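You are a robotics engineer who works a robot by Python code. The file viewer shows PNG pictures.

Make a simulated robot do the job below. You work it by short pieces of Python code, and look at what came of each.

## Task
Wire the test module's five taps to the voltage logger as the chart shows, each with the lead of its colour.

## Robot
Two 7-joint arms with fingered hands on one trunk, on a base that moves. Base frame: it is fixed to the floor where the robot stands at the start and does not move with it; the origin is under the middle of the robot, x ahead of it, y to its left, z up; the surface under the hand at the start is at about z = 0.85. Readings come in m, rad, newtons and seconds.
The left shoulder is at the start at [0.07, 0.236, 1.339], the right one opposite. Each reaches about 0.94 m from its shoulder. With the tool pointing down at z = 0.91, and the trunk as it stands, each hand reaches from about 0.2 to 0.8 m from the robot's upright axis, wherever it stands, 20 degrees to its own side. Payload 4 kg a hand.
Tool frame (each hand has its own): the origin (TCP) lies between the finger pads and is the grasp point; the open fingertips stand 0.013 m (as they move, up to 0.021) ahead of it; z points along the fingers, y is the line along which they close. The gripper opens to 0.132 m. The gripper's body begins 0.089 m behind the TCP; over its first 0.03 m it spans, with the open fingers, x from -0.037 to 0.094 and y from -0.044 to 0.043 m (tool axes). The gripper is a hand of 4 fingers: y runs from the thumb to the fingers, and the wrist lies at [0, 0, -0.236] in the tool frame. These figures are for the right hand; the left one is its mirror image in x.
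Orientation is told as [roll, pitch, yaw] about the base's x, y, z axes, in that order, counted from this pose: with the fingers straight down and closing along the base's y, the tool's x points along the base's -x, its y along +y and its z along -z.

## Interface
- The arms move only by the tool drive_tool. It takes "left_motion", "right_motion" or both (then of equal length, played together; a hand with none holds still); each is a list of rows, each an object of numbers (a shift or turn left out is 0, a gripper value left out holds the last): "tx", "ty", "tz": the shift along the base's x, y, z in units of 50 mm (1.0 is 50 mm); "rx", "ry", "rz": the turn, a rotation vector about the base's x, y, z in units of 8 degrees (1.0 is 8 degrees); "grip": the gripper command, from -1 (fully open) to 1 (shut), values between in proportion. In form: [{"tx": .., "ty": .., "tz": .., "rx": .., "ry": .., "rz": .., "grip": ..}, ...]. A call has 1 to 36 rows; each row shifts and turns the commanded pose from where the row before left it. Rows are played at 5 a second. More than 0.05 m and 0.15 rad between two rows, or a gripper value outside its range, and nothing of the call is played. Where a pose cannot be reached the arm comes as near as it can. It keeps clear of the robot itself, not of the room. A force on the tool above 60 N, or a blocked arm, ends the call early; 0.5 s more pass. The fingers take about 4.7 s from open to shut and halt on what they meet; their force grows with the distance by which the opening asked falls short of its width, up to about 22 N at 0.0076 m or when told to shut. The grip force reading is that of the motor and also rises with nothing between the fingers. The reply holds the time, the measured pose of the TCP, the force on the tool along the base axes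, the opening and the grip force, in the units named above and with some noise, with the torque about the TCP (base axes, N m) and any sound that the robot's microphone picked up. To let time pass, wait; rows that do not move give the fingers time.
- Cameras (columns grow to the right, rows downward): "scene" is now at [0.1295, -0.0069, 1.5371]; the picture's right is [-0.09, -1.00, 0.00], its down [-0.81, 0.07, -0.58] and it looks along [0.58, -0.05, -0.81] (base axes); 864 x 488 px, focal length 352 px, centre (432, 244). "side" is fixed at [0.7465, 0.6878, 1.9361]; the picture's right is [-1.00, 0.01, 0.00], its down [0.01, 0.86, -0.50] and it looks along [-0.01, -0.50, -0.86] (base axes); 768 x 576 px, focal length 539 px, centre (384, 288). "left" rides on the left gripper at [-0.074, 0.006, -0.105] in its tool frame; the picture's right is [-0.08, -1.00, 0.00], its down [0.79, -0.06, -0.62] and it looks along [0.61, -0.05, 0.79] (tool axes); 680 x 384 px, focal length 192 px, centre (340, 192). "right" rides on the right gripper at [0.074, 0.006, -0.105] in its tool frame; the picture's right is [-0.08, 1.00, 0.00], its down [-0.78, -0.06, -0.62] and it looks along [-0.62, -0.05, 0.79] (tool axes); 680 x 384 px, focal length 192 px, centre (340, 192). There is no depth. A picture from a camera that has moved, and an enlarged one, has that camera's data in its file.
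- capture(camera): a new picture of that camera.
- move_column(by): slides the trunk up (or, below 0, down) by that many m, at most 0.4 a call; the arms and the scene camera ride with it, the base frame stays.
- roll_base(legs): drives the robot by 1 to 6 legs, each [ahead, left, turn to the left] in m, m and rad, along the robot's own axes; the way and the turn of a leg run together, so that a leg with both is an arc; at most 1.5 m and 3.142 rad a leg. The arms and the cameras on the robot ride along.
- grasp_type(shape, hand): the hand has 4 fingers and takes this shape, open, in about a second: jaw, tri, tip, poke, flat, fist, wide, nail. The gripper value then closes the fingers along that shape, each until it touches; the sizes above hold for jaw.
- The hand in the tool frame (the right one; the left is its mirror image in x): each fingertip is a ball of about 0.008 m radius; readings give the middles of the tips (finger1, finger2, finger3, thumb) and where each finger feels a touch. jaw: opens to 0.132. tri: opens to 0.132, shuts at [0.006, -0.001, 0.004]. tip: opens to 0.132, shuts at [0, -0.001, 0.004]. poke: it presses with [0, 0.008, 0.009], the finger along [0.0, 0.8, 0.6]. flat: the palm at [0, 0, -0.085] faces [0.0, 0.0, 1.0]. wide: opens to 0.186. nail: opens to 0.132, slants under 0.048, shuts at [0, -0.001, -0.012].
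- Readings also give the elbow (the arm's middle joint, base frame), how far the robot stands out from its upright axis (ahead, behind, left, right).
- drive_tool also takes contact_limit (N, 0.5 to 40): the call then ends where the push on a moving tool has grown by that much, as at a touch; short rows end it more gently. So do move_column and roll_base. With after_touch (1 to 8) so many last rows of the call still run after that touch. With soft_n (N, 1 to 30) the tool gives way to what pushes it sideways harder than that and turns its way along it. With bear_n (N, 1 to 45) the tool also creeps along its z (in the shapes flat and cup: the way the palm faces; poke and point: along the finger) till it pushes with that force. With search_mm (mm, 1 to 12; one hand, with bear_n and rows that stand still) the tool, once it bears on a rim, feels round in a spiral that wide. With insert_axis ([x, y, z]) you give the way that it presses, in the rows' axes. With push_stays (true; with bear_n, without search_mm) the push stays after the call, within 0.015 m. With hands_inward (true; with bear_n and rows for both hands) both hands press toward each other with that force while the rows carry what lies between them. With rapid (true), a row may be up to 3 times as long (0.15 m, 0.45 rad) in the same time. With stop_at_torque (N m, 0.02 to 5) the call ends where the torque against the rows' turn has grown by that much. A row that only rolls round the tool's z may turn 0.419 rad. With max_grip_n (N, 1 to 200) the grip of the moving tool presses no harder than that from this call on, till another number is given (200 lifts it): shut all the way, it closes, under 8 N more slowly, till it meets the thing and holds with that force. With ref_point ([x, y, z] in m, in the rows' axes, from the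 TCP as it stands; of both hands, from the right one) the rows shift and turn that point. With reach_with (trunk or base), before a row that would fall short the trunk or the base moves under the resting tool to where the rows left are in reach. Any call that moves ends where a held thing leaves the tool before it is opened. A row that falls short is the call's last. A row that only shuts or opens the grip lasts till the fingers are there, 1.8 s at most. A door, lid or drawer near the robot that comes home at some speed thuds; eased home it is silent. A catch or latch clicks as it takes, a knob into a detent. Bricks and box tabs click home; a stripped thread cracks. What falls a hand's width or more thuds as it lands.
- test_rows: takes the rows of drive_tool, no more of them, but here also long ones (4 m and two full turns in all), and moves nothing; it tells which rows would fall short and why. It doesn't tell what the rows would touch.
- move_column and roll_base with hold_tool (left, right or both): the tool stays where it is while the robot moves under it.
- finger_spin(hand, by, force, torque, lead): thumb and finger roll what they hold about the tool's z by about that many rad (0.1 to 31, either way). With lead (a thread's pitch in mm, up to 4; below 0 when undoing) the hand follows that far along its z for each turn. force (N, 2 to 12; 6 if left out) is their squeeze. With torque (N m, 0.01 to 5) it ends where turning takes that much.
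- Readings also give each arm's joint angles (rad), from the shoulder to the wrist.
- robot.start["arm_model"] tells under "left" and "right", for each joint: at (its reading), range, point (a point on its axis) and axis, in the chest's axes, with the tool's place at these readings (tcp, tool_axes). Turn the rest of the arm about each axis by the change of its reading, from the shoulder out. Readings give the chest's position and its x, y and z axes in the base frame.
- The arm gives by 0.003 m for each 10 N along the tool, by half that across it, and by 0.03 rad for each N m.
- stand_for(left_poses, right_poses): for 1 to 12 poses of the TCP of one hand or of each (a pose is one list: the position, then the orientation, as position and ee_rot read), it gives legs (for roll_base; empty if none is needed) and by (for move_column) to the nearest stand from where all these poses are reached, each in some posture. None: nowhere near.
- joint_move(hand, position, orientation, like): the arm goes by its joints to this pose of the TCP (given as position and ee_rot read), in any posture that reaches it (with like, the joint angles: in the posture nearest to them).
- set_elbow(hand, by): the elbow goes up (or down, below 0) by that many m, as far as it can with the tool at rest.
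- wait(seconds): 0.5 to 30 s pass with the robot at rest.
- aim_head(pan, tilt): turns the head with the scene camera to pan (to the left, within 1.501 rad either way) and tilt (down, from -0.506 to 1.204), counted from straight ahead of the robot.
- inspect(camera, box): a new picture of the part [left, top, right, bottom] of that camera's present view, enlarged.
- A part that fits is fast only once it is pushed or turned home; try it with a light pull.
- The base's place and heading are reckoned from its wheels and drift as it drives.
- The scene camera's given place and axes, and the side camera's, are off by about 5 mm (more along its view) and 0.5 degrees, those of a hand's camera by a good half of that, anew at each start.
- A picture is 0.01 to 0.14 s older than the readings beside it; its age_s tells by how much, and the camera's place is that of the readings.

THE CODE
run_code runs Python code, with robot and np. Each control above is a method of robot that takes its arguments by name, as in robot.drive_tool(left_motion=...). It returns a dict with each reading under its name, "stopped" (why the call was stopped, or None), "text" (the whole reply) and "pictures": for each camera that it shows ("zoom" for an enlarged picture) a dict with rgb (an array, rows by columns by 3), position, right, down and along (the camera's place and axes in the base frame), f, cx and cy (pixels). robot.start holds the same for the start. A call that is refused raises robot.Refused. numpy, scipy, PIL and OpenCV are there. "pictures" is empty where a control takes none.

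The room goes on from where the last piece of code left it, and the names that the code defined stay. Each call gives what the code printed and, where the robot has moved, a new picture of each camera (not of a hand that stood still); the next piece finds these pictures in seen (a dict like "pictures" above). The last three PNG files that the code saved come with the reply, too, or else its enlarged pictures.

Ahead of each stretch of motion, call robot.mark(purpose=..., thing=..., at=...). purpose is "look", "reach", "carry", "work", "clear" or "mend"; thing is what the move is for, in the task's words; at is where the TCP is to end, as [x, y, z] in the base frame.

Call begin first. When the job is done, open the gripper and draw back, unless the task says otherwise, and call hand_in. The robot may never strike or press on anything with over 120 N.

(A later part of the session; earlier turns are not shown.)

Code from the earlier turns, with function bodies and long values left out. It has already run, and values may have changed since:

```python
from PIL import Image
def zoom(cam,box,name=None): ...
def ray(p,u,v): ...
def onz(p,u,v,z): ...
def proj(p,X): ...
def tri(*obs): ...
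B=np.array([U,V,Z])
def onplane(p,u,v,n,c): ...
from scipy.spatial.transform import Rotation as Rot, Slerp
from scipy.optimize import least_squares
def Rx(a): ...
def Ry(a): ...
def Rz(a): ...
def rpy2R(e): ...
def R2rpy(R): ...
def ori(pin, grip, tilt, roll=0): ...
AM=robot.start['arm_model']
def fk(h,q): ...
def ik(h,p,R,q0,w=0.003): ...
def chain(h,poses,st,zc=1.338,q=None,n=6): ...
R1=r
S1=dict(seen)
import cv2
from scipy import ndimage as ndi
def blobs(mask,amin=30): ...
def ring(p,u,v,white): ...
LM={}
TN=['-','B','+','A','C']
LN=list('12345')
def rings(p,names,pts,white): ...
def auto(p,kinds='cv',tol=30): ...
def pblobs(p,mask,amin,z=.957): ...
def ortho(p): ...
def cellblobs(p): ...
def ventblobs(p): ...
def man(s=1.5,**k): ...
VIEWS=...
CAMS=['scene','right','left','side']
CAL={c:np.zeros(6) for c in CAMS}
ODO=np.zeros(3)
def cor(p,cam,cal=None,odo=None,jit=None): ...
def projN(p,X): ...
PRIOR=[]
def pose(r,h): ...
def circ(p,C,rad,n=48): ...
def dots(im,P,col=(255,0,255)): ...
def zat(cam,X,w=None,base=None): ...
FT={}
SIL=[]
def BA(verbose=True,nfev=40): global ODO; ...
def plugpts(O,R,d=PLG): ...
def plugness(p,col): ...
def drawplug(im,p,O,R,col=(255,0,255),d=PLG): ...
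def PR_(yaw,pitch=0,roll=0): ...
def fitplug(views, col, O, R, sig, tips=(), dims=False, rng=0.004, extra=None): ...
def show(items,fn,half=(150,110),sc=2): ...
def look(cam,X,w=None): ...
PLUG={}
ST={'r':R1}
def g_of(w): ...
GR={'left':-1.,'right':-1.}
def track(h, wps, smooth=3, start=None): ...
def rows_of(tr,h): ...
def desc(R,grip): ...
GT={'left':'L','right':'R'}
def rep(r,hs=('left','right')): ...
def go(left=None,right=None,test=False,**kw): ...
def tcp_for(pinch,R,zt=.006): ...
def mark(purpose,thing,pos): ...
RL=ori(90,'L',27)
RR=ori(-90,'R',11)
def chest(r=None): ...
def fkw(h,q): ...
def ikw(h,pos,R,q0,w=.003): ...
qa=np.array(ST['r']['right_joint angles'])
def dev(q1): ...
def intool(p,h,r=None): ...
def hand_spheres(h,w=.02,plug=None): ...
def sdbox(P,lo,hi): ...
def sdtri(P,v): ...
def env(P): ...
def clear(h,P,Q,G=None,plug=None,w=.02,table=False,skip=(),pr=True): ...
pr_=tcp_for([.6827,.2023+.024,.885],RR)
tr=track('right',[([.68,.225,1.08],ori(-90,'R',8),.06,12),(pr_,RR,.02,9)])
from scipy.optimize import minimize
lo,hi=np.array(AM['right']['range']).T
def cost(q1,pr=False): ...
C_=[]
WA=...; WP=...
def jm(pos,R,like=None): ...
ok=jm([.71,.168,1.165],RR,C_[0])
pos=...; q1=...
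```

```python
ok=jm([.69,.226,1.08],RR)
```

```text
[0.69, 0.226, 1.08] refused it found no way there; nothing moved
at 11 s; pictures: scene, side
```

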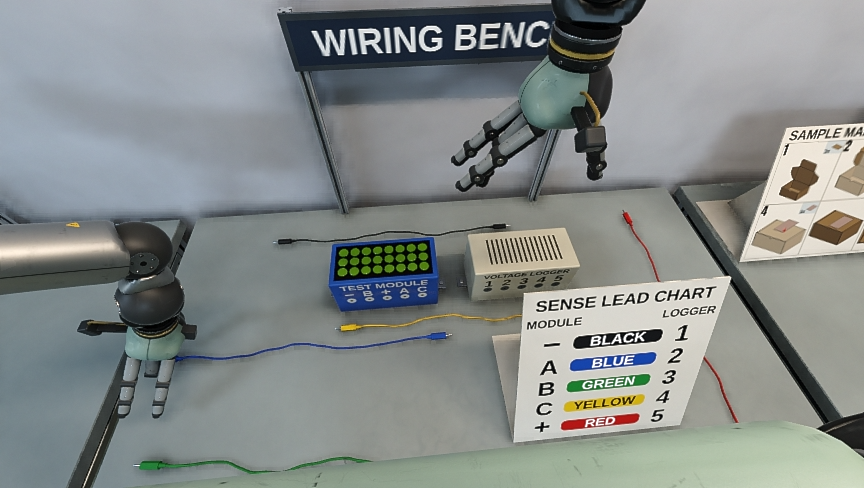

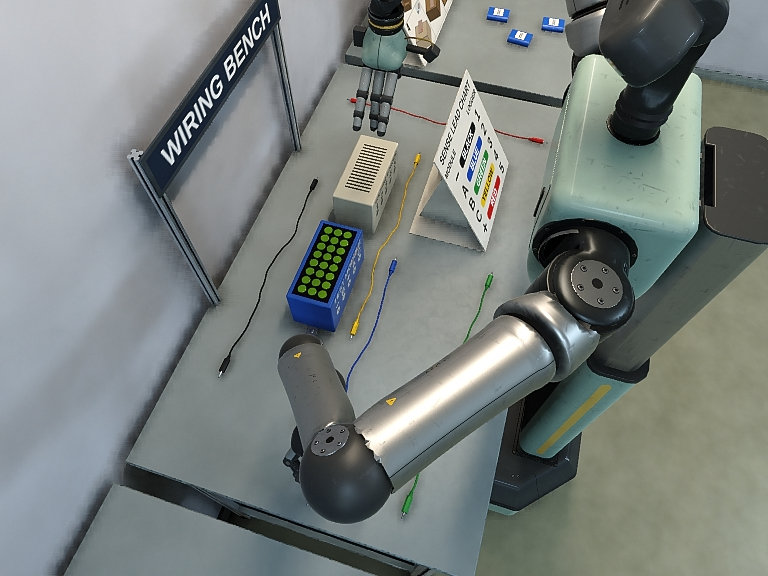

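```python
def autosil(h,p,C,rad,angs):
    q=cor(p,h);g=cv2.GaussianBlur(p['rgb'].astype(np.float32).mean(2),(0,0),1);c=proj(q,C);rp=rad*q['f']/((C-q['position'])@q['along']);out=[]
    for a in np.radians(angs):
        d=np.array([np.cos(a),-np.sin(a)]);ts=np.arange(.55*rp,1.45*rp,.5);P=c+np.outer(ts,d)
        pr=np.log(ndi.map_coordinates(g,[P[:,1]-.5,P[:,0]-.5],order=1,mode='nearest')+10);k=np.gradient(pr).argmax();out.append(P[k])
    return out
SIL=[(h,p,C,u,v,.0096 if any(p is FT[h,3][0] for _ in [0]) else .0081) for h,p,C,u,v in [s[:5] for s in SIL]]
import inspect as _i
def BA(verbose=True,nfev=40):
    global ODO
    cnt={}
    for c,s,p,o in VIEWS:
        for n in o: cnt.setdefault(n,[]).append((cor(p,c),*o[n][:2]))
    names=[n for n in cnt if len(cnt[n])>1]
    X0=np.array([LM[n] if n in LM else tri(*cnt[n])[0] for n in names]);ix={n:i for i,n in enumerate(names)}
    keys=sorted({(c,tuple(np.round(p['position'],4))) for c,s,p,o in VIEWS if c!='side'});kx={k:i for i,k in enumerate(keys)}
    sig=np.r_[[.004,.004,.01,.007,.007,.007],[.0025,.0025,.005,.004,.004,.004]*2,[.008,.008,.015,.009,.009,.009],[.006,.006,.006]]
    sj=np.tile([.0004]*3+[.0015]*3,len(keys));n0=27+len(sj)
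    pre=[(c,s,p,[ix[n] for n in o if n in ix],np.array([o[n] for n in o if n in ix])) for c,s,p,o in VIEWS]
    pre=[a for a in pre if len(a[3])]
    def parts(x):
        y=x[:27]*sig;J=(x[27:n0]*sj).reshape(-1,6);X=X0+x[n0:].reshape(-1,3)*.001;out=[]
        for c,s,p,ii,ob in pre:
            k=CAMS.index(c);j=J[kx[(c,tuple(np.round(p['position'],4)))]] if c!='side' else None
            q=cor(p,c,y[6*k:6*k+6],y[24:27] if s==0 else None,j)
            out.append(((projN(q,X[ii])-ob[:,:2])/ob[:,2:]).ravel())
        ex=[x[:n0]];cc={}
        for g in ([n for n in names if n[0]=='c'],[n for n in names if n[0] in 've'],TN+LN,[n for n in names if n[0]=='f' or n in ('Y1','Y2','B2','K2')]):
            zz=X[[ix[n] for n in g],2];ex.append((zz-zz.mean())/.0002)
        for n,a,val,sg in PRIOR: ex.append([(X[ix[n]]@a-val)/sg])
        dd=[]
        for c,p,C,u,v,rad in SIL:
            k=CAMS.index(c)
            if id(p) not in cc: cc[id(p)]=cor(p,c,y[6*k:6*k+6])
            o,d=ray(cc[id(p)],u,v);w=C-o;dd.append(np.linalg.norm(w-d*(w@d))-rad)
        ex.append(np.array(dd)/.0008)
        return out,np.concatenate(ex),y,X,dd
    f=lambda x:(lambda o:np.concatenate(o[0]+[o[1]]))(parts(x))
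    s=least_squares(f,np.zeros(n0+3*len(names)),method='lm',max_nfev=nfev*400)
    out,ex,y,X,dd=parts(s.x);C=np.sqrt(np.diag(np.linalg.pinv(s.jac.T@s.jac)))
    for k,c in enumerate(CAMS): CAL[c]=y[6*k:6*k+6]
    ODO=y[24:27]
    for n in names: LM[n]=X[ix[n]]
    if verbose:
        print('cost %.1f'%s.cost,'rms',[(a[0],round(float(np.sqrt((o**2).mean())),2)) for a,o in zip(pre,out)]);print(np.round(np.array(dd)*1000,1))
        for k,c in enumerate(CAMS): print(c,CAL[c])
        for n in names:
            if n[0] not in 'cvpeb': print(n,B@LM[n],np.round(C[n0+3*ix[n]:n0+3*ix[n]+3],1))
def addtips(h):
    r=ST['r'];T,R=pose(r,h);w=r[h+'_gripper_width'];p=zat(h,T+R@[0,0,.004],100);im=p['rgb'].copy()
    for C,rad,sd in ((T+R@[0,w/2+.008,.005],.0081,1),(T+R@[0,-w/2-.0097,.004],.0096,-1)):
        inw=(sd==1)==(h=='left');an=np.array([-30,-10,10,30,50,70]);an=an if inw else 180-an
        for u,v in autosil(h,p,C,rad,an): SIL.append((h,p,C,u,v,rad));cv2.circle(im,(int(u),int(v)),2,(255,0,0))
    return im
def addplug(n,col,cams,O,R):
    it=[]
    for c in cams:
        raw=zat(c,O-R[:,0]*.008,140 if c in('left','right') else None);p=cor(raw,c)
        o,Rr=fitplug([p],col,O,R,[.01,.01,.001,.02,.01,.2]);it.append((p,o,Rr))
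        VIEWS.append((c,1,raw,{'f'+n:(*proj(p,o),.7),'fr'+n:(*proj(p,o-Rr[:,0]*.03),.7)}))
    return it
Image.fromarray(addtips('left')).save('a.png')
it=addplug('B1','blue',['left'],*PLUG['B1'])
for c in ('scene','side'):
    p=cor(S1[c],c)
    O=B.T@np.array({'scene':[0.6813,0.7618,0.8565],'side':[0.6812,0.7599,0.8565]}[c])
    VIEWS.append((c,1,S1[c],{'fB1':(*proj(p,O),.2)}))
it+=addplug('B2','blue',['scene','side'],*PLUG['B2'])+addplug('Y1','yellow',['scene','side','right'],*PLUG['Y1'])
show(it,'b.png',(120,150),1)
BA()
```

```text
blue front [0.6832 0.7637 0.8575] yaw 90.0 pitch -0.3 roll -1.6 [93] 
blue front [0.6832 0.2023 0.8566] yaw -89.9 pitch -0.1 roll -0.0 [84] 
blue front [0.6831 0.2012 0.8565] yaw -89.7 pitch -0.1 roll 0.6 [69] 
yellow front [0.7166 0.4149 0.857 ] yaw 90.2 pitch -0.2 roll -0.4 [82] 
yellow front [0.7166 0.4135 0.8567] yaw 90.5 pitch -0.1 roll -0.4 [73] 
yellow front [0.7144 0.4151 0.8568] yaw 90.7 pitch -0.3 roll -0.2 [68] 
cost 16.0 rms [('scene', 0.17), ('scene', 0.16), ('right', 0.19), ('right', 0.24), ('left', 0.22), ('left', 0.05), ('side', 0.2), ('side', 0.26), ('side', 0.32), ('scene', 0.36), ('left', 0.06), ('scene', 0.08), ('side', 0.22), ('scene', 0.13), ('side', 0.16), ('scene', 0.16), ('side', 0.2), ('right', 0.18)]
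[ 0.1 -0.8 -0.8 -0.7  0.4  0.3  0.4  0.1  0.2  0.6 -0.   0.2  0.3 -0.1  0.  -0.1  0.   0.2  0.   0.1  0.1  0.1  0.1  0.2 -0.   0.3 -0.1 -0.1 -0.1 -0.  -0.1
 -0.1]
scene [ 0.0005 -0.0032 -0.0107  0.0034  0.0016  0.001 ]
right [ 0.0005  0.0002 -0.0035 -0.0025 -0.0042  0.0033]
left [ 0.001  -0.0002  0.0061  0.0032  0.0026 -0.    ]
side [-0.002  -0.0003  0.0008  0.0031  0.0009 -0.0018]
- [0.7556 0.3894 0.8995] [0.7 0.4 1.2]
B [0.7557 0.3533 0.8995] [0.7 0.5 1.2]
+ [0.7558 0.3173 0.8995] [0.7 0.5 1.2]
A [0.7559 0.2812 0.8994] [0.7 0.5 1.2]
C [0.7559 0.2452 0.8995] [0.7 0.6 1.2]
1 [0.7561 0.1091 0.8995] [0.9 0.8 1.2]
2 [0.7561 0.0732 0.8995] [0.9 0.9 1.2]
3 [0.7562 0.0371 0.8995] [0.9 0.9 1.2]
4 [0.7563 0.001  0.8995] [1.  1.  1.2]
5 [ 0.7563 -0.035   0.8995] [1.  1.1 1.2]
K2 [0.9544 0.008  0.8551] [1.4 1.4 1.3]
Y1 [0.7159 0.4309 0.8551] [0.8 0.7 1.3]
B2 [0.683  0.1901 0.8551] [0.9 0.9 1.3]
Y2 [ 0.72   -0.1591  0.8551] [1.3 1.7 1.3]
fB1 [0.6819 0.7642 0.8551] [0.5 0.6 1.3]
fB2 [0.6829 0.2033 0.8551] [0.8 0.8 1.3]
frB2 [0.6829 0.2334 0.8551] [0.7 0.7 1.3]
fY1 [0.7169 0.4163 0.8551] [0.6 0.5 1.3]
frY1 [0.7171 0.3862 0.8551] [0.6 0.5 1.3]
at 11 s; pictures: a.png, b.png
```

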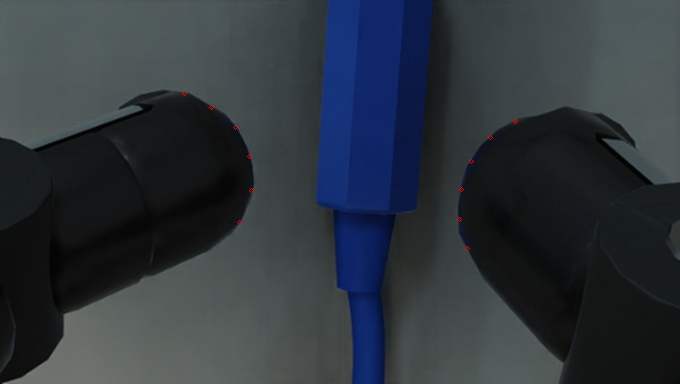

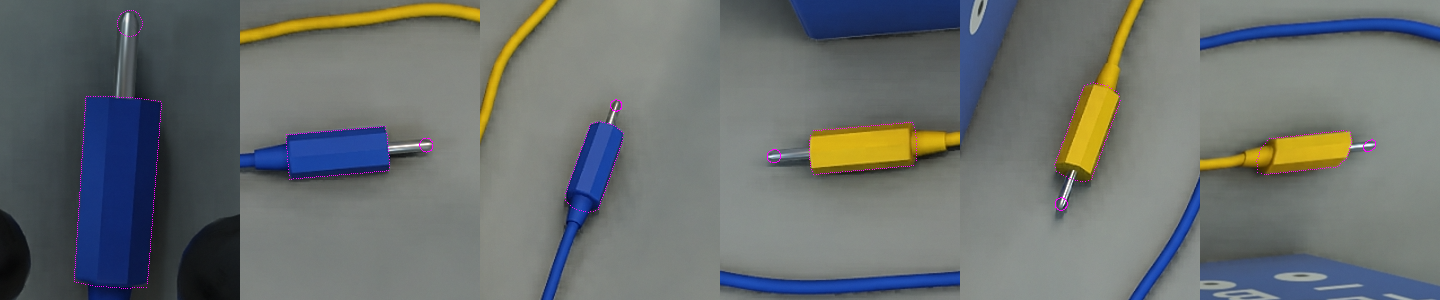

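```python
def tcp_for(pinch,R,zt=.0045): return np.array(pinch)-B@R@np.array([0,0,zt])
f=B@LM['fB1'];c=np.array([f[0],f[1]-.0225,0])
pl=tcp_for(c+[0,0,.856],RL)
mark('reach','blue lead, plug for the module',pl+[0,0,.003])
r=go(left=track('left',[(pl+[0,0,.02],RL,None,3),(pl+[0,0,.007],RL,None,3),(pl,RL,None,7)],smooth=1),contact_limit=3)
print(r['text'])
```

```text
t 13.2 stopped: stopped in row 10 (left hand): the force on the tool changed by as much as was asked; the commanded pose now lies on the row's line, as far along as the tool got {"left joints allow a turn about the tool's z of": [2.443, -3.665], 'stopped in row 10 (left hand)': "the force on the tool changed by as much as was asked; the commanded pose now lies on the row's line, as far along as the tool got"}
  left [0.6824 0.7376 0.8643] pin/tilt/roll [90.2 27.  -0.2] F [ 0.2  0.5 -0.2] w 0.0209 gf 0.1 [[None, None, None, [0.0063, -0.0217, 0.0152]]]
    tips [-0.0002  0.0178  0.0049] [-0.0001 -0.0202  0.0028] q [1.646, 1.0, -2.347, 1.927, -1.269, -0.49, -0.595] elbow [0.57 0.78 1.33]
time_s: 13.2
left_position: [0.8778, 0.4891, 0.8643]
left_ee_rot: [-0.003, -0.472, 1.259]
left_contact_force: [0.3, 0.4, -0.2]
left_torque: [0.01, 0.01, 0.01]
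left_gripper_width: 0.0209
left_finger_force: 0.1
left_shape: tip
left_fingertips: [[-0.0233, 0.1024, -0.0115], [-0.0002, 0.0178, 0.0049], [0.0226, 0.1022, -0.012], [-0.0001, -0.0202, 0.0028]]
left_touch: [-, -, -, [0.0063, -0.0217, 0.0152]]
left_joint angles: [1.646, 1.0, -2.347, 1.927, -1.269, -0.49, -0.595]
left_elbow: [0.7825, 0.5662, 1.33]
right_position: [0.7326, -0.1469, 1.2314]
right_ee_rot: [-0.002, 0.001, -0.314]
right_contact_force: [0.1, -0.1, 0.4]
right_torque: [0.01, 0.02, 0.03]
right_gripper_width: 0.1319
right_finger_force: 0.0
right_shape: tip
right_fingertips: [[0.0226, 0.1035, -0.0116], [-0.0008, 0.0739, 0.0059], [-0.0234, 0.1022, -0.0129], [-0.0005, -0.0757, 0.0042]]
right_joint angles: [-0.613, 2.557, 1.004, 2.035, -1.25, 0.696, 1.337]
right_elbow: [0.481, -0.3059, 1.5771]
left joints allow a turn about the tool's z of: [2.443, -3.665]
trunk travel left (down, up): [-0.816, 0.124]
robot x, y, heading: [0.3584, 0.1584, -0.31]
stands out: [0.503, 0.288, 0.6, 0.483]
chest position: [0.3619, 0.1596, 1.337]
chest axes: [[0.9512, -0.3085, -0.003], [0.3085, 0.9512, -0.0007], [0.0031, -0.0003, 1.0]]
head pan, tilt: [-0.091, 0.946]
stopped in row 10 (left hand): the force on the tool changed by as much as was asked; the commanded pose now lies on the row's line, as far along as the tool got
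at 13 s; pictures: scene, left, side
```

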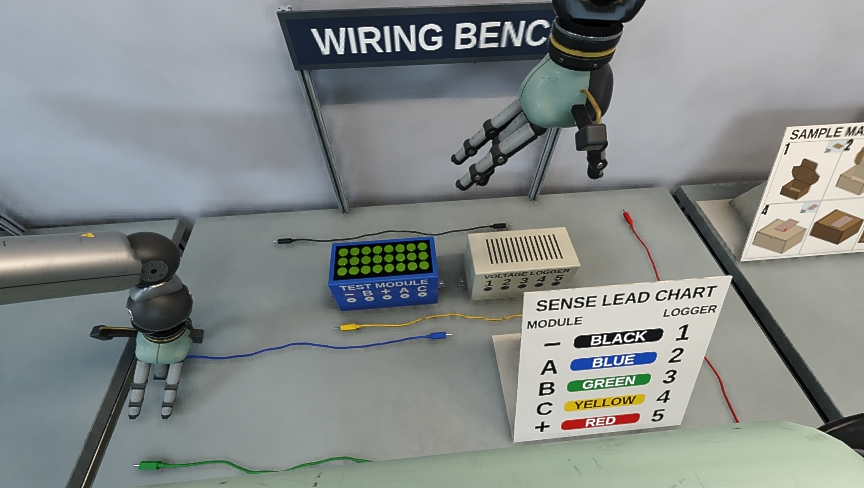

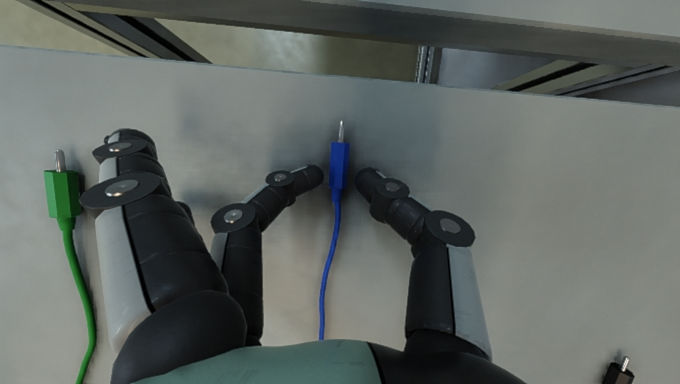

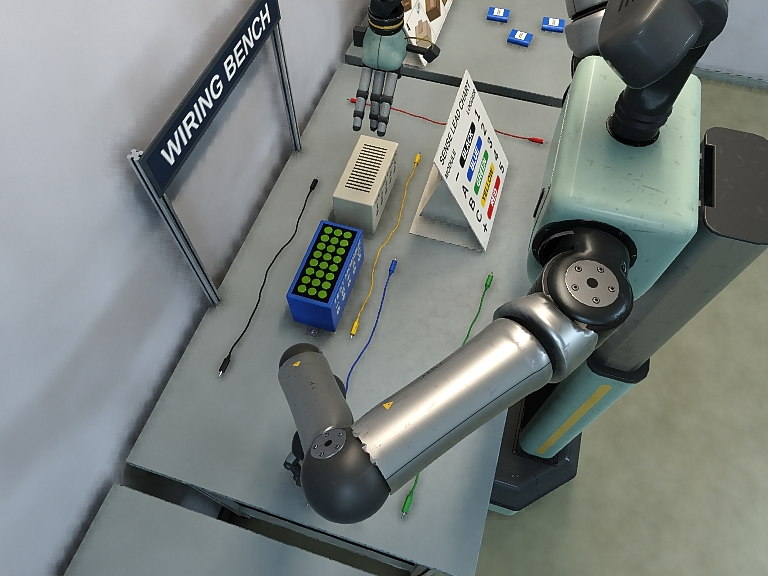

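```python
def rep(r,hs=('left','right')):
    ST['r']=r
    print('t',r['time_s'],'stopped:',r['stopped'],{k:v for k,v in r.items() if k not in R1 and 'touch' not in k and 'allow' not in k and 'stopped' not in k})
    for h in hs:
        p,R=pose(r,h);ft=np.array(r[h+'_fingertips'])
        print(' ',h,B@p,'pin/tilt/roll',desc(R,GT[h]),'F',np.round(B@np.array(r[h+'_contact_force']),1),'w',r[h+'_gripper_width'],'gf',r[h+'_finger_force'],r.get(h+'_touch'))
        print('    tips',ft[1],ft[3],'q',r[h+'_joint angles'],'elbow',np.round(B@np.array(r[h+'_elbow']),2))
it=addplug('B1','blue',['left'],LM['fB1'],PR_(90))
mark('reach','blue lead, plug for the module',pl+[0,0,.003])
r=robot.drive_tool(left_motion=[{'tz':-.024,'grip':g_of(.016)},{'grip':1.},{'tx':0.},{'tx':0.},{'tx':0.}],max_grip_n=14);GR['left']=1.;rep(r,['left'])
p=look('left',B.T@np.array([.682,.752,.856]),140);o,Rr=fitplug([p],'blue',LM['fB1'],PR_(90),[.01,.01,.003,.2,.05,.2]);show([(p,o,Rr)],'a.png',(250,190),2)
```

```text
blue front [0.6833 0.7637 0.8572] yaw 90.1 pitch 0.0 roll -0.3 [92] 
t 15.0 stopped: None {'left_mean force': [0.08, -0.2, 2.44], 'right_mean force': [-0.08, 0.19, 0.09]}
  left [0.6825 0.7381 0.8641] pin/tilt/roll [90.2 27.  -0.1] F [0.2 0.3 2.9] w 0.0133 gf 5.1 [None, [0.0012, 0.0043, 0.006], None, [0.0023, -0.0074, 0.007]]
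    tips [-0.0002  0.0091  0.004 ] [ 0.0004 -0.0139  0.0022] q [1.646, 1.0, -2.347, 1.925, -1.267, -0.49, -0.599] elbow [0.57 0.78 1.33]
blue front [0.685  0.7649 0.8616] yaw 91.6 pitch -0.7 roll -3.4 [50]
at 15 s; pictures: scene, left, side, a.png
```

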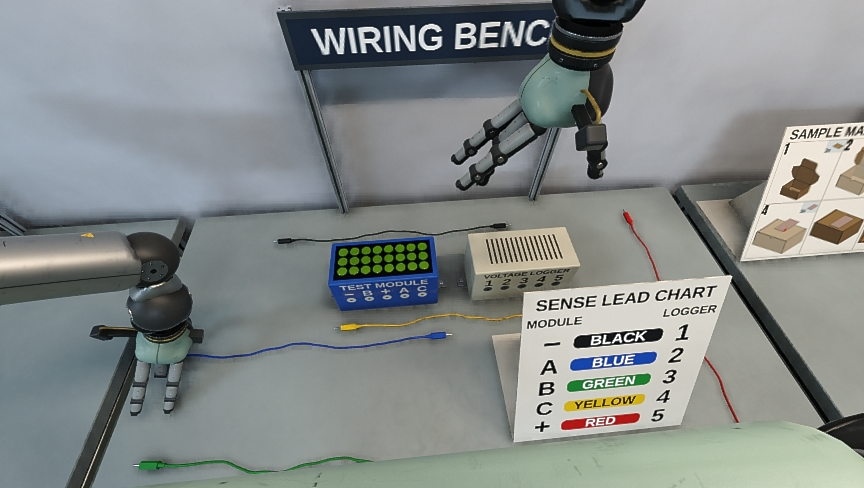

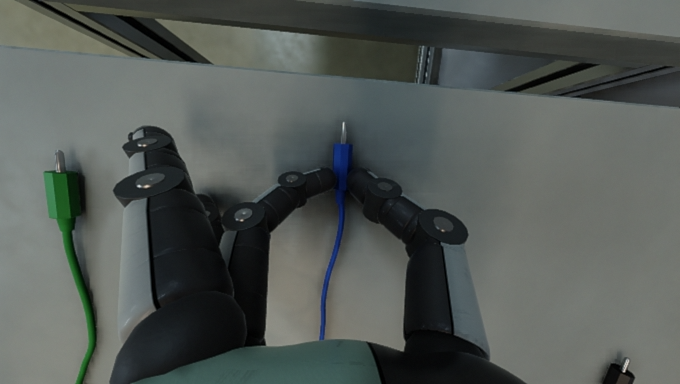

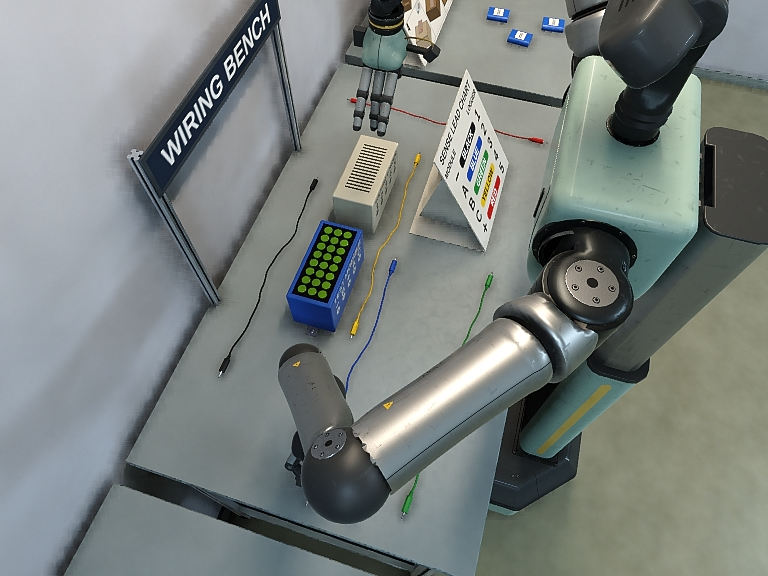

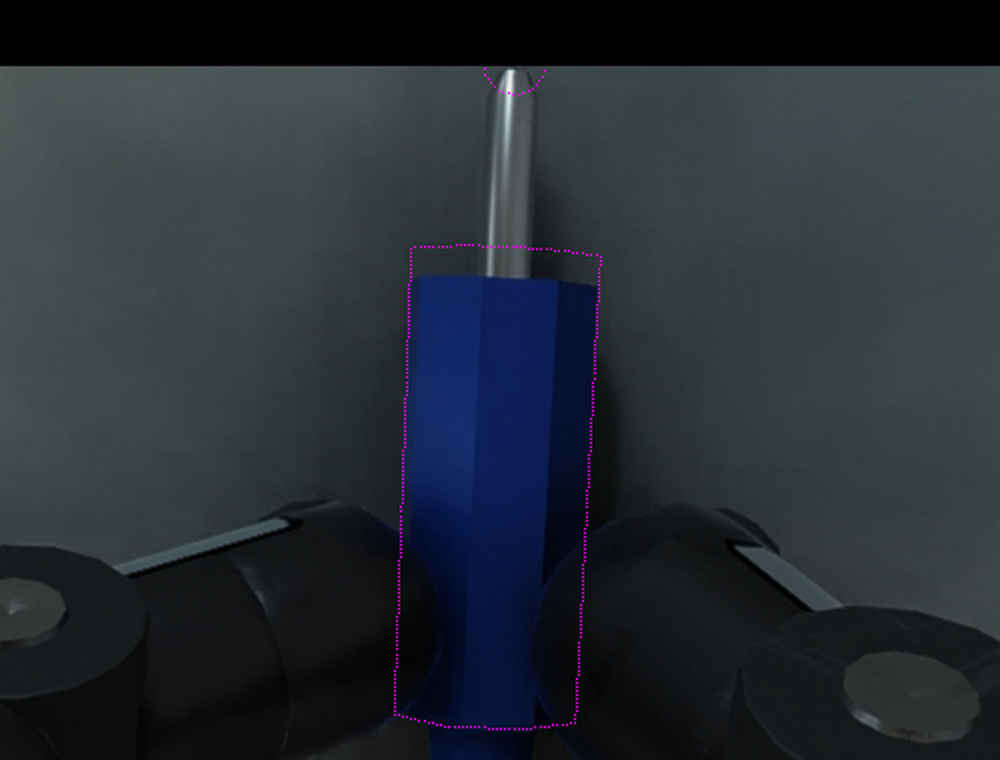

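```python
print(r['text'])
a_=zoom('left',[270,110,410,220],'a.png')
b_=zoom('side',[280,440,350,520],'b.png')
c_=zoom('scene',[110,320,220,420],'c.png')
```

```text
time_s: 15.0
left_position: [0.878, 0.4895, 0.8641]
left_ee_rot: [-0.002, -0.472, 1.259]
left_contact_force: [0.3, 0.2, 2.9]
left_mean force: [0.08, -0.2, 2.44]
left_torque: [-0.01, -0.03, -0.01]
left_gripper_width: 0.0133
left_finger_force: 5.1
left_shape: tip
left_fingertips: [[-0.0232, 0.0968, -0.0068], [-0.0002, 0.0091, 0.004], [0.0234, 0.0919, -0.0043], [0.0004, -0.0139, 0.0022]]
left_touch: [-, [0.0012, 0.0043, 0.006], -, [0.0023, -0.0074, 0.007]]
left_joint angles: [1.646, 1.0, -2.347, 1.925, -1.267, -0.49, -0.599]
left_elbow: [0.78, 0.5644, 1.3315]
right_position: [0.7325, -0.1471, 1.2315]
right_ee_rot: [-0.002, 0.001, -0.314]
right_contact_force: [0.3, -0.3, 0.3]
right_mean force: [-0.08, 0.19, 0.09]
right_torque: [0.01, 0.01, 0.04]
right_gripper_width: 0.1319
right_finger_force: 0.1
right_shape: tip
right_fingertips: [[0.0226, 0.1035, -0.0116], [-0.0008, 0.0739, 0.0059], [-0.0234, 0.1022, -0.0129], [-0.0005, -0.0757, 0.0042]]
right_joint angles: [-0.613, 2.557, 1.004, 2.035, -1.25, 0.696, 1.337]
right_elbow: [0.481, -0.3059, 1.5771]
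left joints allow a turn about the tool's z of: [2.443, -3.665]
trunk travel left (down, up): [-0.816, 0.124]
robot x, y, heading: [0.3584, 0.1584, -0.31]
stands out: [0.503, 0.288, 0.6, 0.483]
chest position: [0.3617, 0.1595, 1.3371]
chest axes: [[0.9512, -0.3085, -0.003], [0.3085, 0.9512, -0.0006], [0.003, -0.0004, 1.0]]
head pan, tilt: [-0.091, 0.946]
at 15 s; pictures: a.png, b.png, c.png
```

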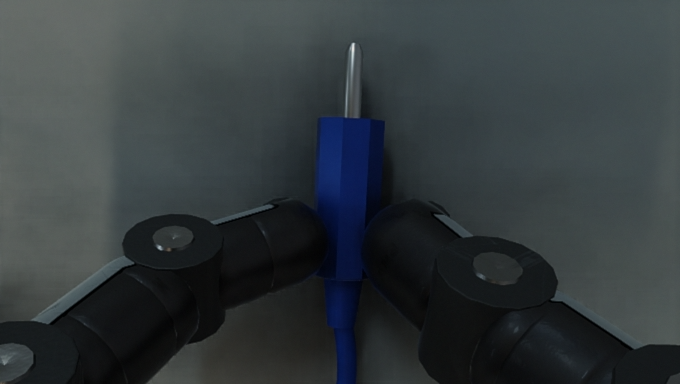

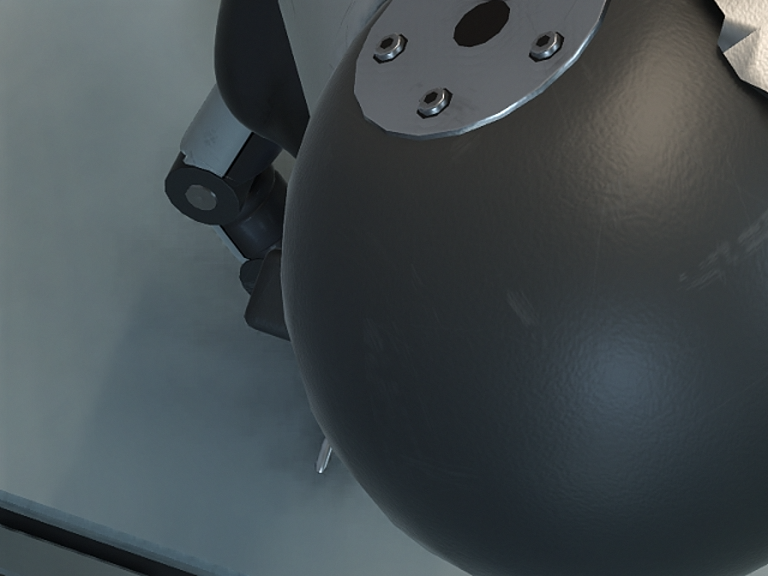

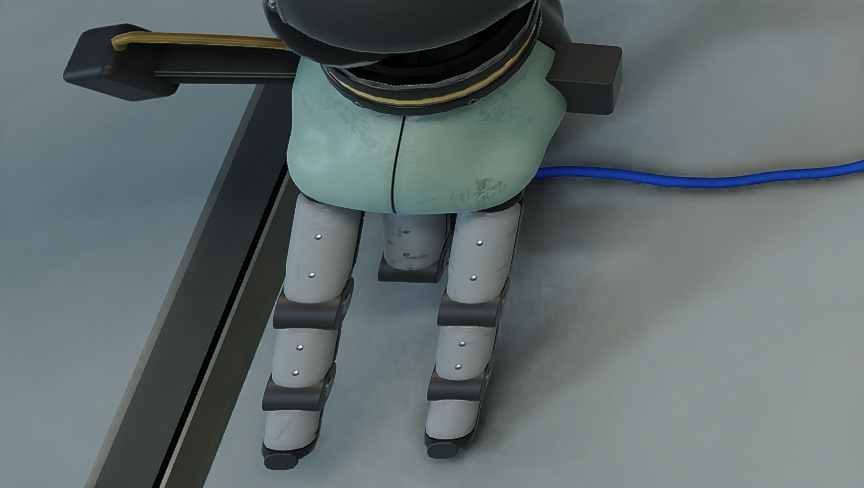

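```python
print('pin tip',B@tri((cor(a_,'left'),355,42),(cor(b_,'side'),319,473))[0])
qa=np.array(ST['r']['right_joint angles'])
mark('reach','yellow lead, plug for the logger',[.72,-.122,.86])
r=robot.grasp_type(shape='nail',hand='right');ST['r']=r
GT['right']='L'
for pos,R in (([.79,-.16,1.16],ori(-60,'L',0)),([.80,-.20,1.14],ori(-60,'L',0))):
    q1,e=ikw('right',pos,R,np.array([2.4,.9,-2.4,1.9,-1.2,.4,1.8]));print(e);cost(q1,True)
    F=[fkw('right',qa+(q1-qa)*t) for t in np.linspace(0,1,41)]
    b=clear('right',[B.T@f[0] for f in F],[f[1] for f in F],w=.132,pr=False);print(b['board'],min(-f[1][2,2] for f in F))
    if b['board'][0]>.035 and jm(pos,R,q1): break
```

```text
pin tip [0.6845 0.7776 0.8534]
1.8303728786225244e-05
[ 2.51  0.94 -2.51  1.73 -1.38  0.47  1.64] dev 0.134 0.229 [ 0.79 -0.16  1.16] [120.  -0.   0.]
(0.01, 'thumb', 21) 0.8051278229903819
2.7998007031565704e-05
[ 2.47  0.96 -2.57  1.62 -1.35  0.46  1.52] dev 0.141 0.230 [ 0.8  -0.2   1.14] [120.  -0.   0.]
(0.0245, 'thumb', 22) 0.8111691980029297
at 16 s; pictures: scene, side
```

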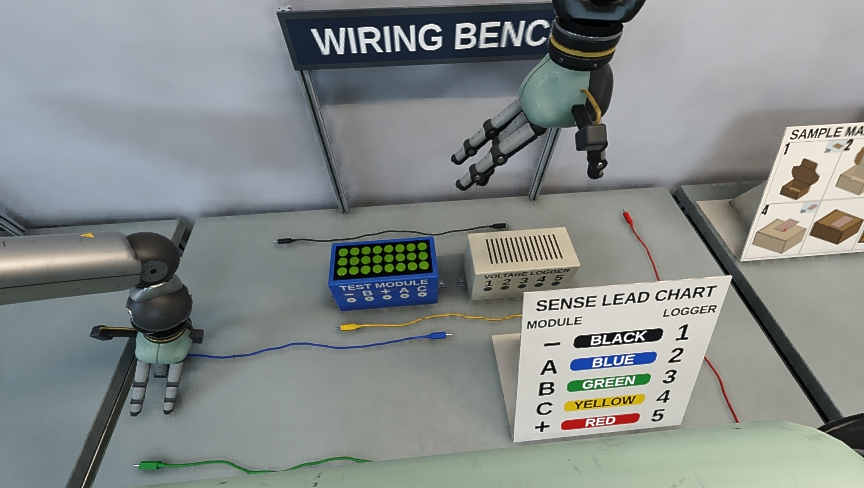

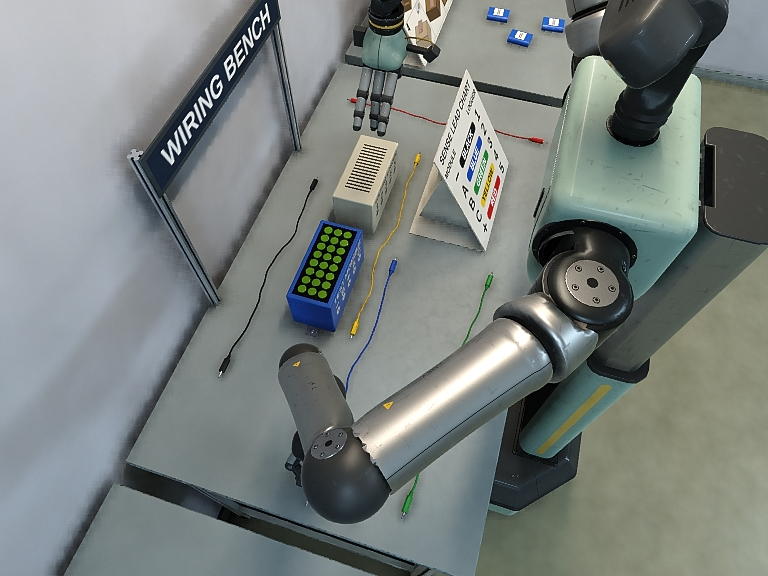

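```python
tr=track('right',[([.79,-.17,1.13],ori(-45,'L',0),.022,19)])
clear('right',*tr);go(right=tr,test=True)
r=go(right=tr)
print(r['right_fingertips'])
hr=zoom('right',[210,140,470,320],'a.png');hr2=zoom('right',[285,165,395,230],'b.png')
T,R=pose(r,'right');hs=zat('scene',T+[0,0,.02],130);Image.fromarray(hs['rgb']).save('c.png')
```

```text
right clear {}
21 every row is in reach
right fingertips at the last pose, as now bent (base frame): [[0.779, -0.341, 1.143], [0.764, -0.375, 1.126], [0.8, -0.382, 1.143], [0.63, -0.443, 1.126]]
t 21.2 stopped: None {}
  right [ 0.7899 -0.1709  1.1315] pin/tilt/roll [-44.6   0.1  -0.1] F [ 0.8  0.9 -0.3] w 0.0213 gf 0.0 None
    tips [ 0.0005  0.0183 -0.0108] [ 0.0001 -0.0201 -0.0119] q [-0.604, 2.215, 0.494, 1.763, -1.251, 0.463, 1.396] elbow [ 0.51 -0.24  1.5 ]
[[0.023, 0.1022, -0.0117], [0.0005, 0.0183, -0.0108], [-0.0231, 0.1016, -0.0119], [0.0001, -0.0201, -0.0119]]
at 21 s; pictures: scene, right, side, a.png, b.png, c.png
```

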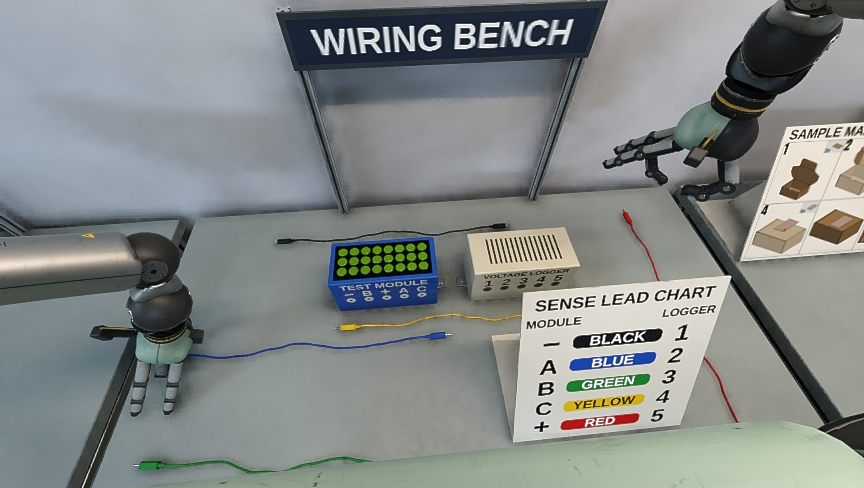

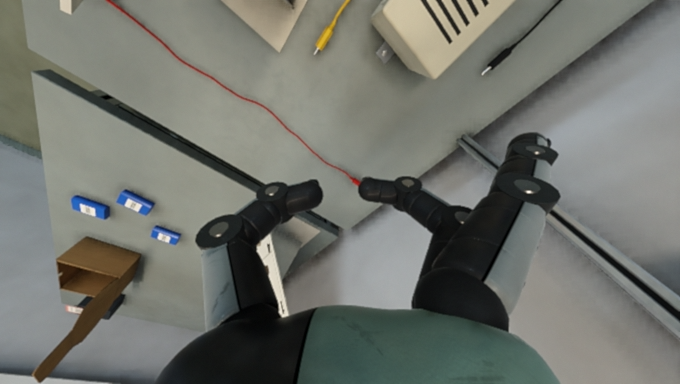

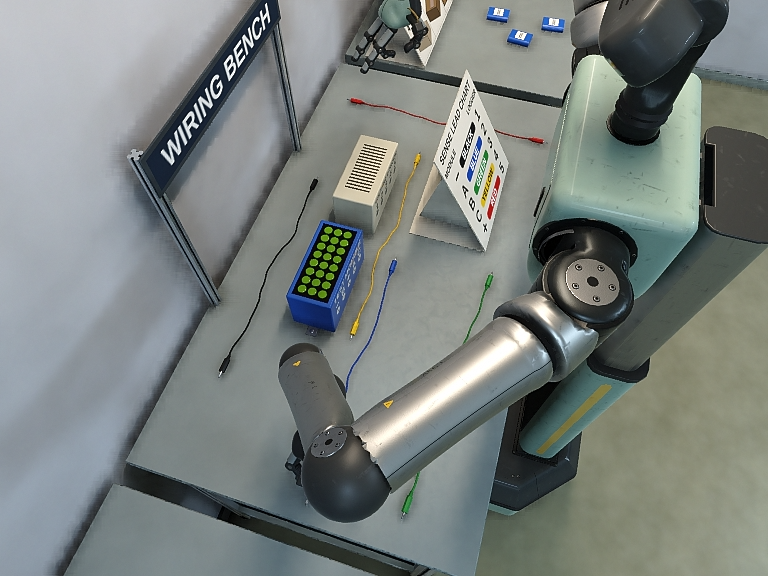

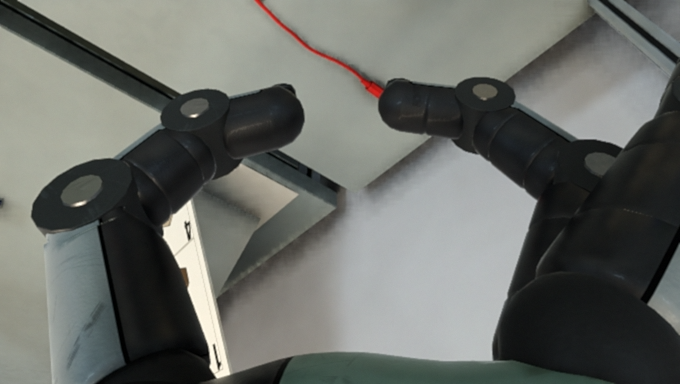

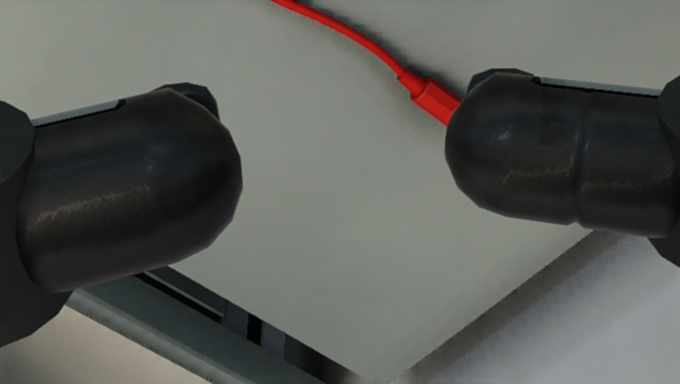

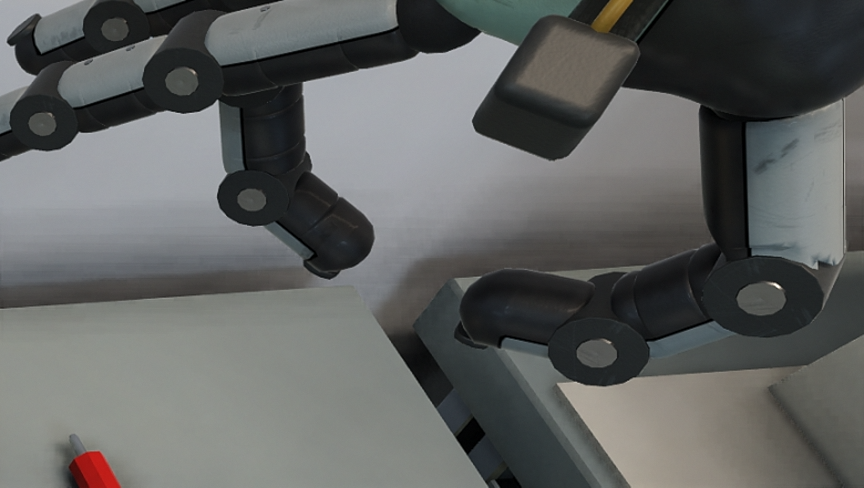

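```python
def tcp_for(pinch,R,zt=-.0075): return np.array(pinch)-B@R@np.array([0,0,zt])
RL=ori(91.5+6,'L',7,.5);c=np.array([.6853,.7635-.0235,0])
pl=tcp_for(c+[0,0,.854],RL)
mark('mend','blue lead, plug for the module',pl)
T,R=pose(ST['r'],'left')
r=go(left=track('left',[(B@T,R,.02,4),(pl+[0,0,.036],RL,.04,4)],smooth=1))
ST['r']=robot.grasp_type(shape='nail',hand='left');GR['left']=-1.
r=go(left=track('left',[(pl+[0,0,.03],RL,.048,15),(pl+[0,0,.008],RL,.022,5)],smooth=1))
p=look('left',B.T@np.array([.682,.752,.856]),140);o,Rr=fitplug([p],'blue',B.T@np.array([.6845,.7635,.854]),PR_(91),[.01,.01,.0005,.2,.01,.2]);show([(p,o,Rr)],'a.png',(250,190),2)
```

```text
t 24.7 stopped: None {}
  left [0.6858 0.7422 0.8835] pin/tilt/roll [97.2  7.   0.1] F [ 0.3  0.2 -0.5] w 0.0408 gf 0.0 None
    tips [0.0008 0.0281 0.0055] [-0.0004 -0.03    0.0032] q [1.693, 1.311, -2.201, 1.878, -1.145, -0.216, -0.908] elbow [0.48 0.83 1.33]
t 34.6 stopped: None {}
  left [0.6845 0.7405 0.851 ] pin/tilt/roll [97.6  6.8  0.7] F [-0.4 -0.8  0.3] w 0.02 gf 0.0 None
    tips [-0.0002  0.0178 -0.0109] [ 0.     -0.0206 -0.0111] q [1.569, 1.278, -2.149, 1.822, -1.082, -0.227, -0.923] elbow [0.49 0.82 1.32]
blue front [0.6844 0.7637 0.8539] yaw 90.9 pitch 0.2 roll 2.5 [85]
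at 35 s; pictures: scene, left, side, a.png
```

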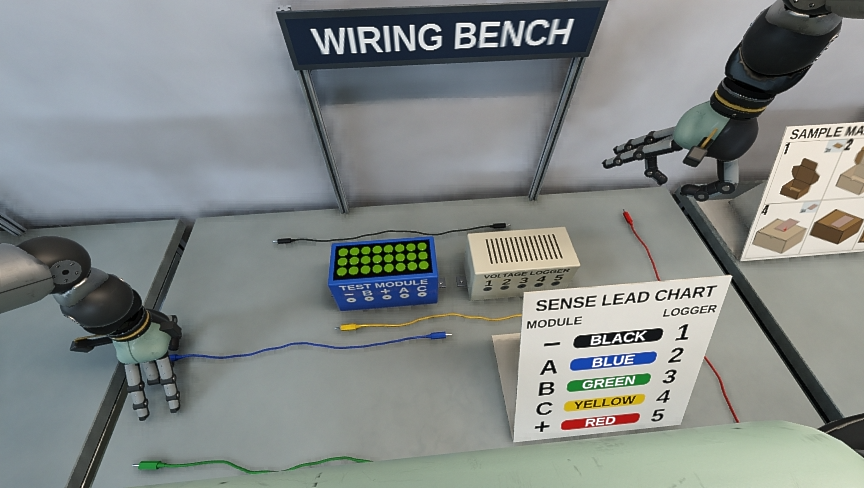

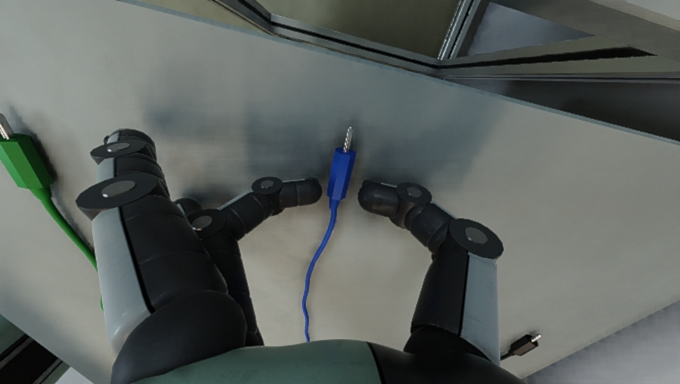

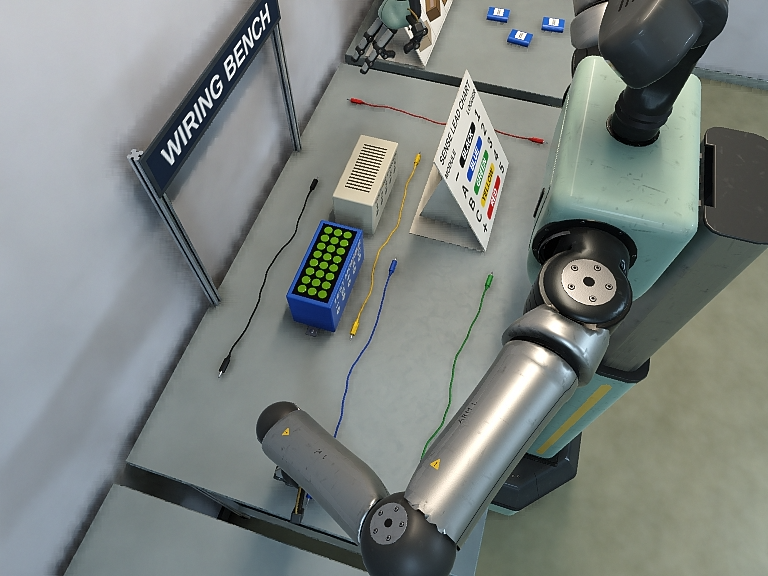

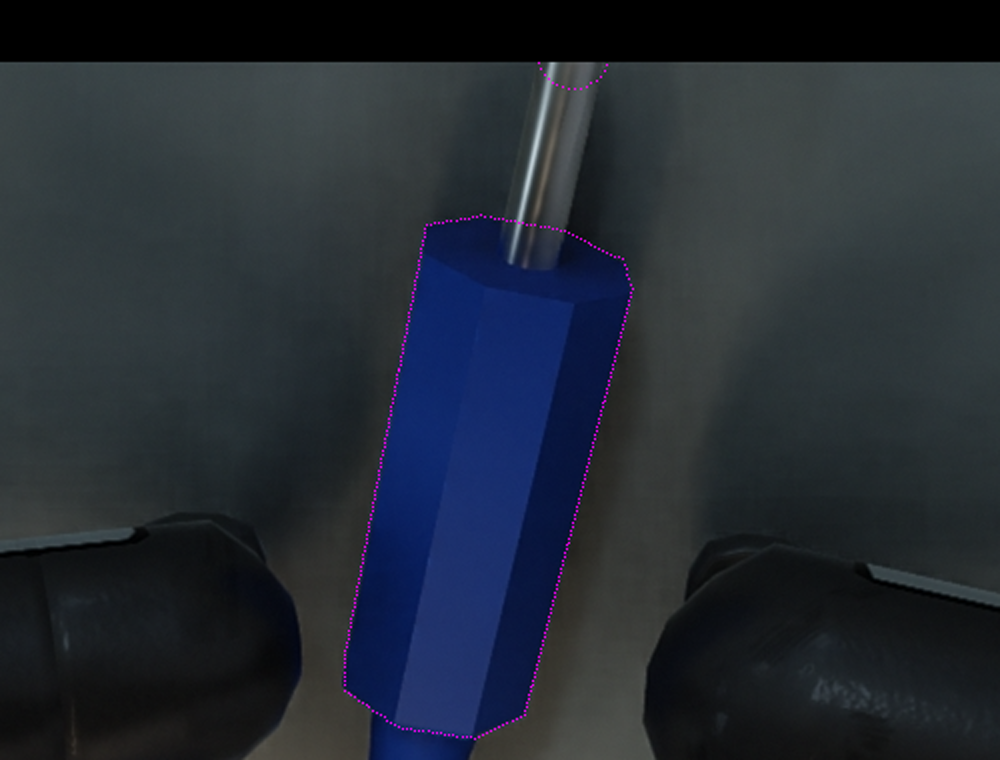

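```python
mark('reach','blue lead, plug for the module',pl)
Zr={'tx':0.}
r=robot.drive_tool(left_motion=[{'tz':-.04},{'tz':-.03},Zr,Zr,Zr],bear_n=3,insert_axis=[0,0,-1]);rep(r,['left']);print(r['left_fingertips'])
r=robot.drive_tool(left_motion=[{'grip':1.},Zr,Zr],bear_n=3,insert_axis=[0,0,-1],max_grip_n=5);GR['left']=1.;rep(r,['left']);print(r['left_fingertips'])
a_=zoom('left',[270,115,410,225],'a.png')
```

```text
t 36.1 stopped: None {'left_mean force': [0.97, -0.13, 1.48], 'right_mean force': [0.18, -0.2, -0.04]}
  left [0.6854 0.7405 0.8482] pin/tilt/roll [97.6  6.8  0.7] F [-0.1  0.6  1. ] w 0.0212 gf 0.1 [None, None, [0.0236, 0.1009, -0.0034], [0.0062, -0.0139, -0.0027]]
    tips [-0.0006  0.0197 -0.011 ] [ 0.0001 -0.0197 -0.0124] q [1.557, 1.271, -2.15, 1.81, -1.07, -0.227, -0.927] elbow [0.49 0.82 1.32]
[[-0.0238, 0.1033, -0.0122], [-0.0006, 0.0197, -0.011], [0.0232, 0.1012, -0.0115], [0.0001, -0.0197, -0.0124]]
t 37.8 stopped: None {'left_mean force': [-1.01, 0.18, 3.66], 'right_mean force': [-0.13, -0.21, 0.07]}
  left [0.6819 0.7405 0.8478] pin/tilt/roll [97.7  6.8  1.3] F [-2.3 -0.9  4.3] w 0.0079 gf 5.2 [[-0.0216, 0.0921, 0.0024], [-0.0003, 0.0047, -0.0116], [0.0239, 0.0999, -0.0029], [-0.0009, -0.0079, -0.0111]]
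    tips [ 0.      0.0115 -0.0109] [ 0.     -0.0149 -0.0127] q [1.553, 1.265, -2.15, 1.803, -1.075, -0.216, -0.927] elbow [0.49 0.82 1.32]
[[-0.0232, 0.092, -0.0039], [0.0, 0.0115, -0.0109], [0.0233, 0.1, -0.0106], [0.0, -0.0149, -0.0127]]
at 38 s; pictures: scene, left, side, a.png
```

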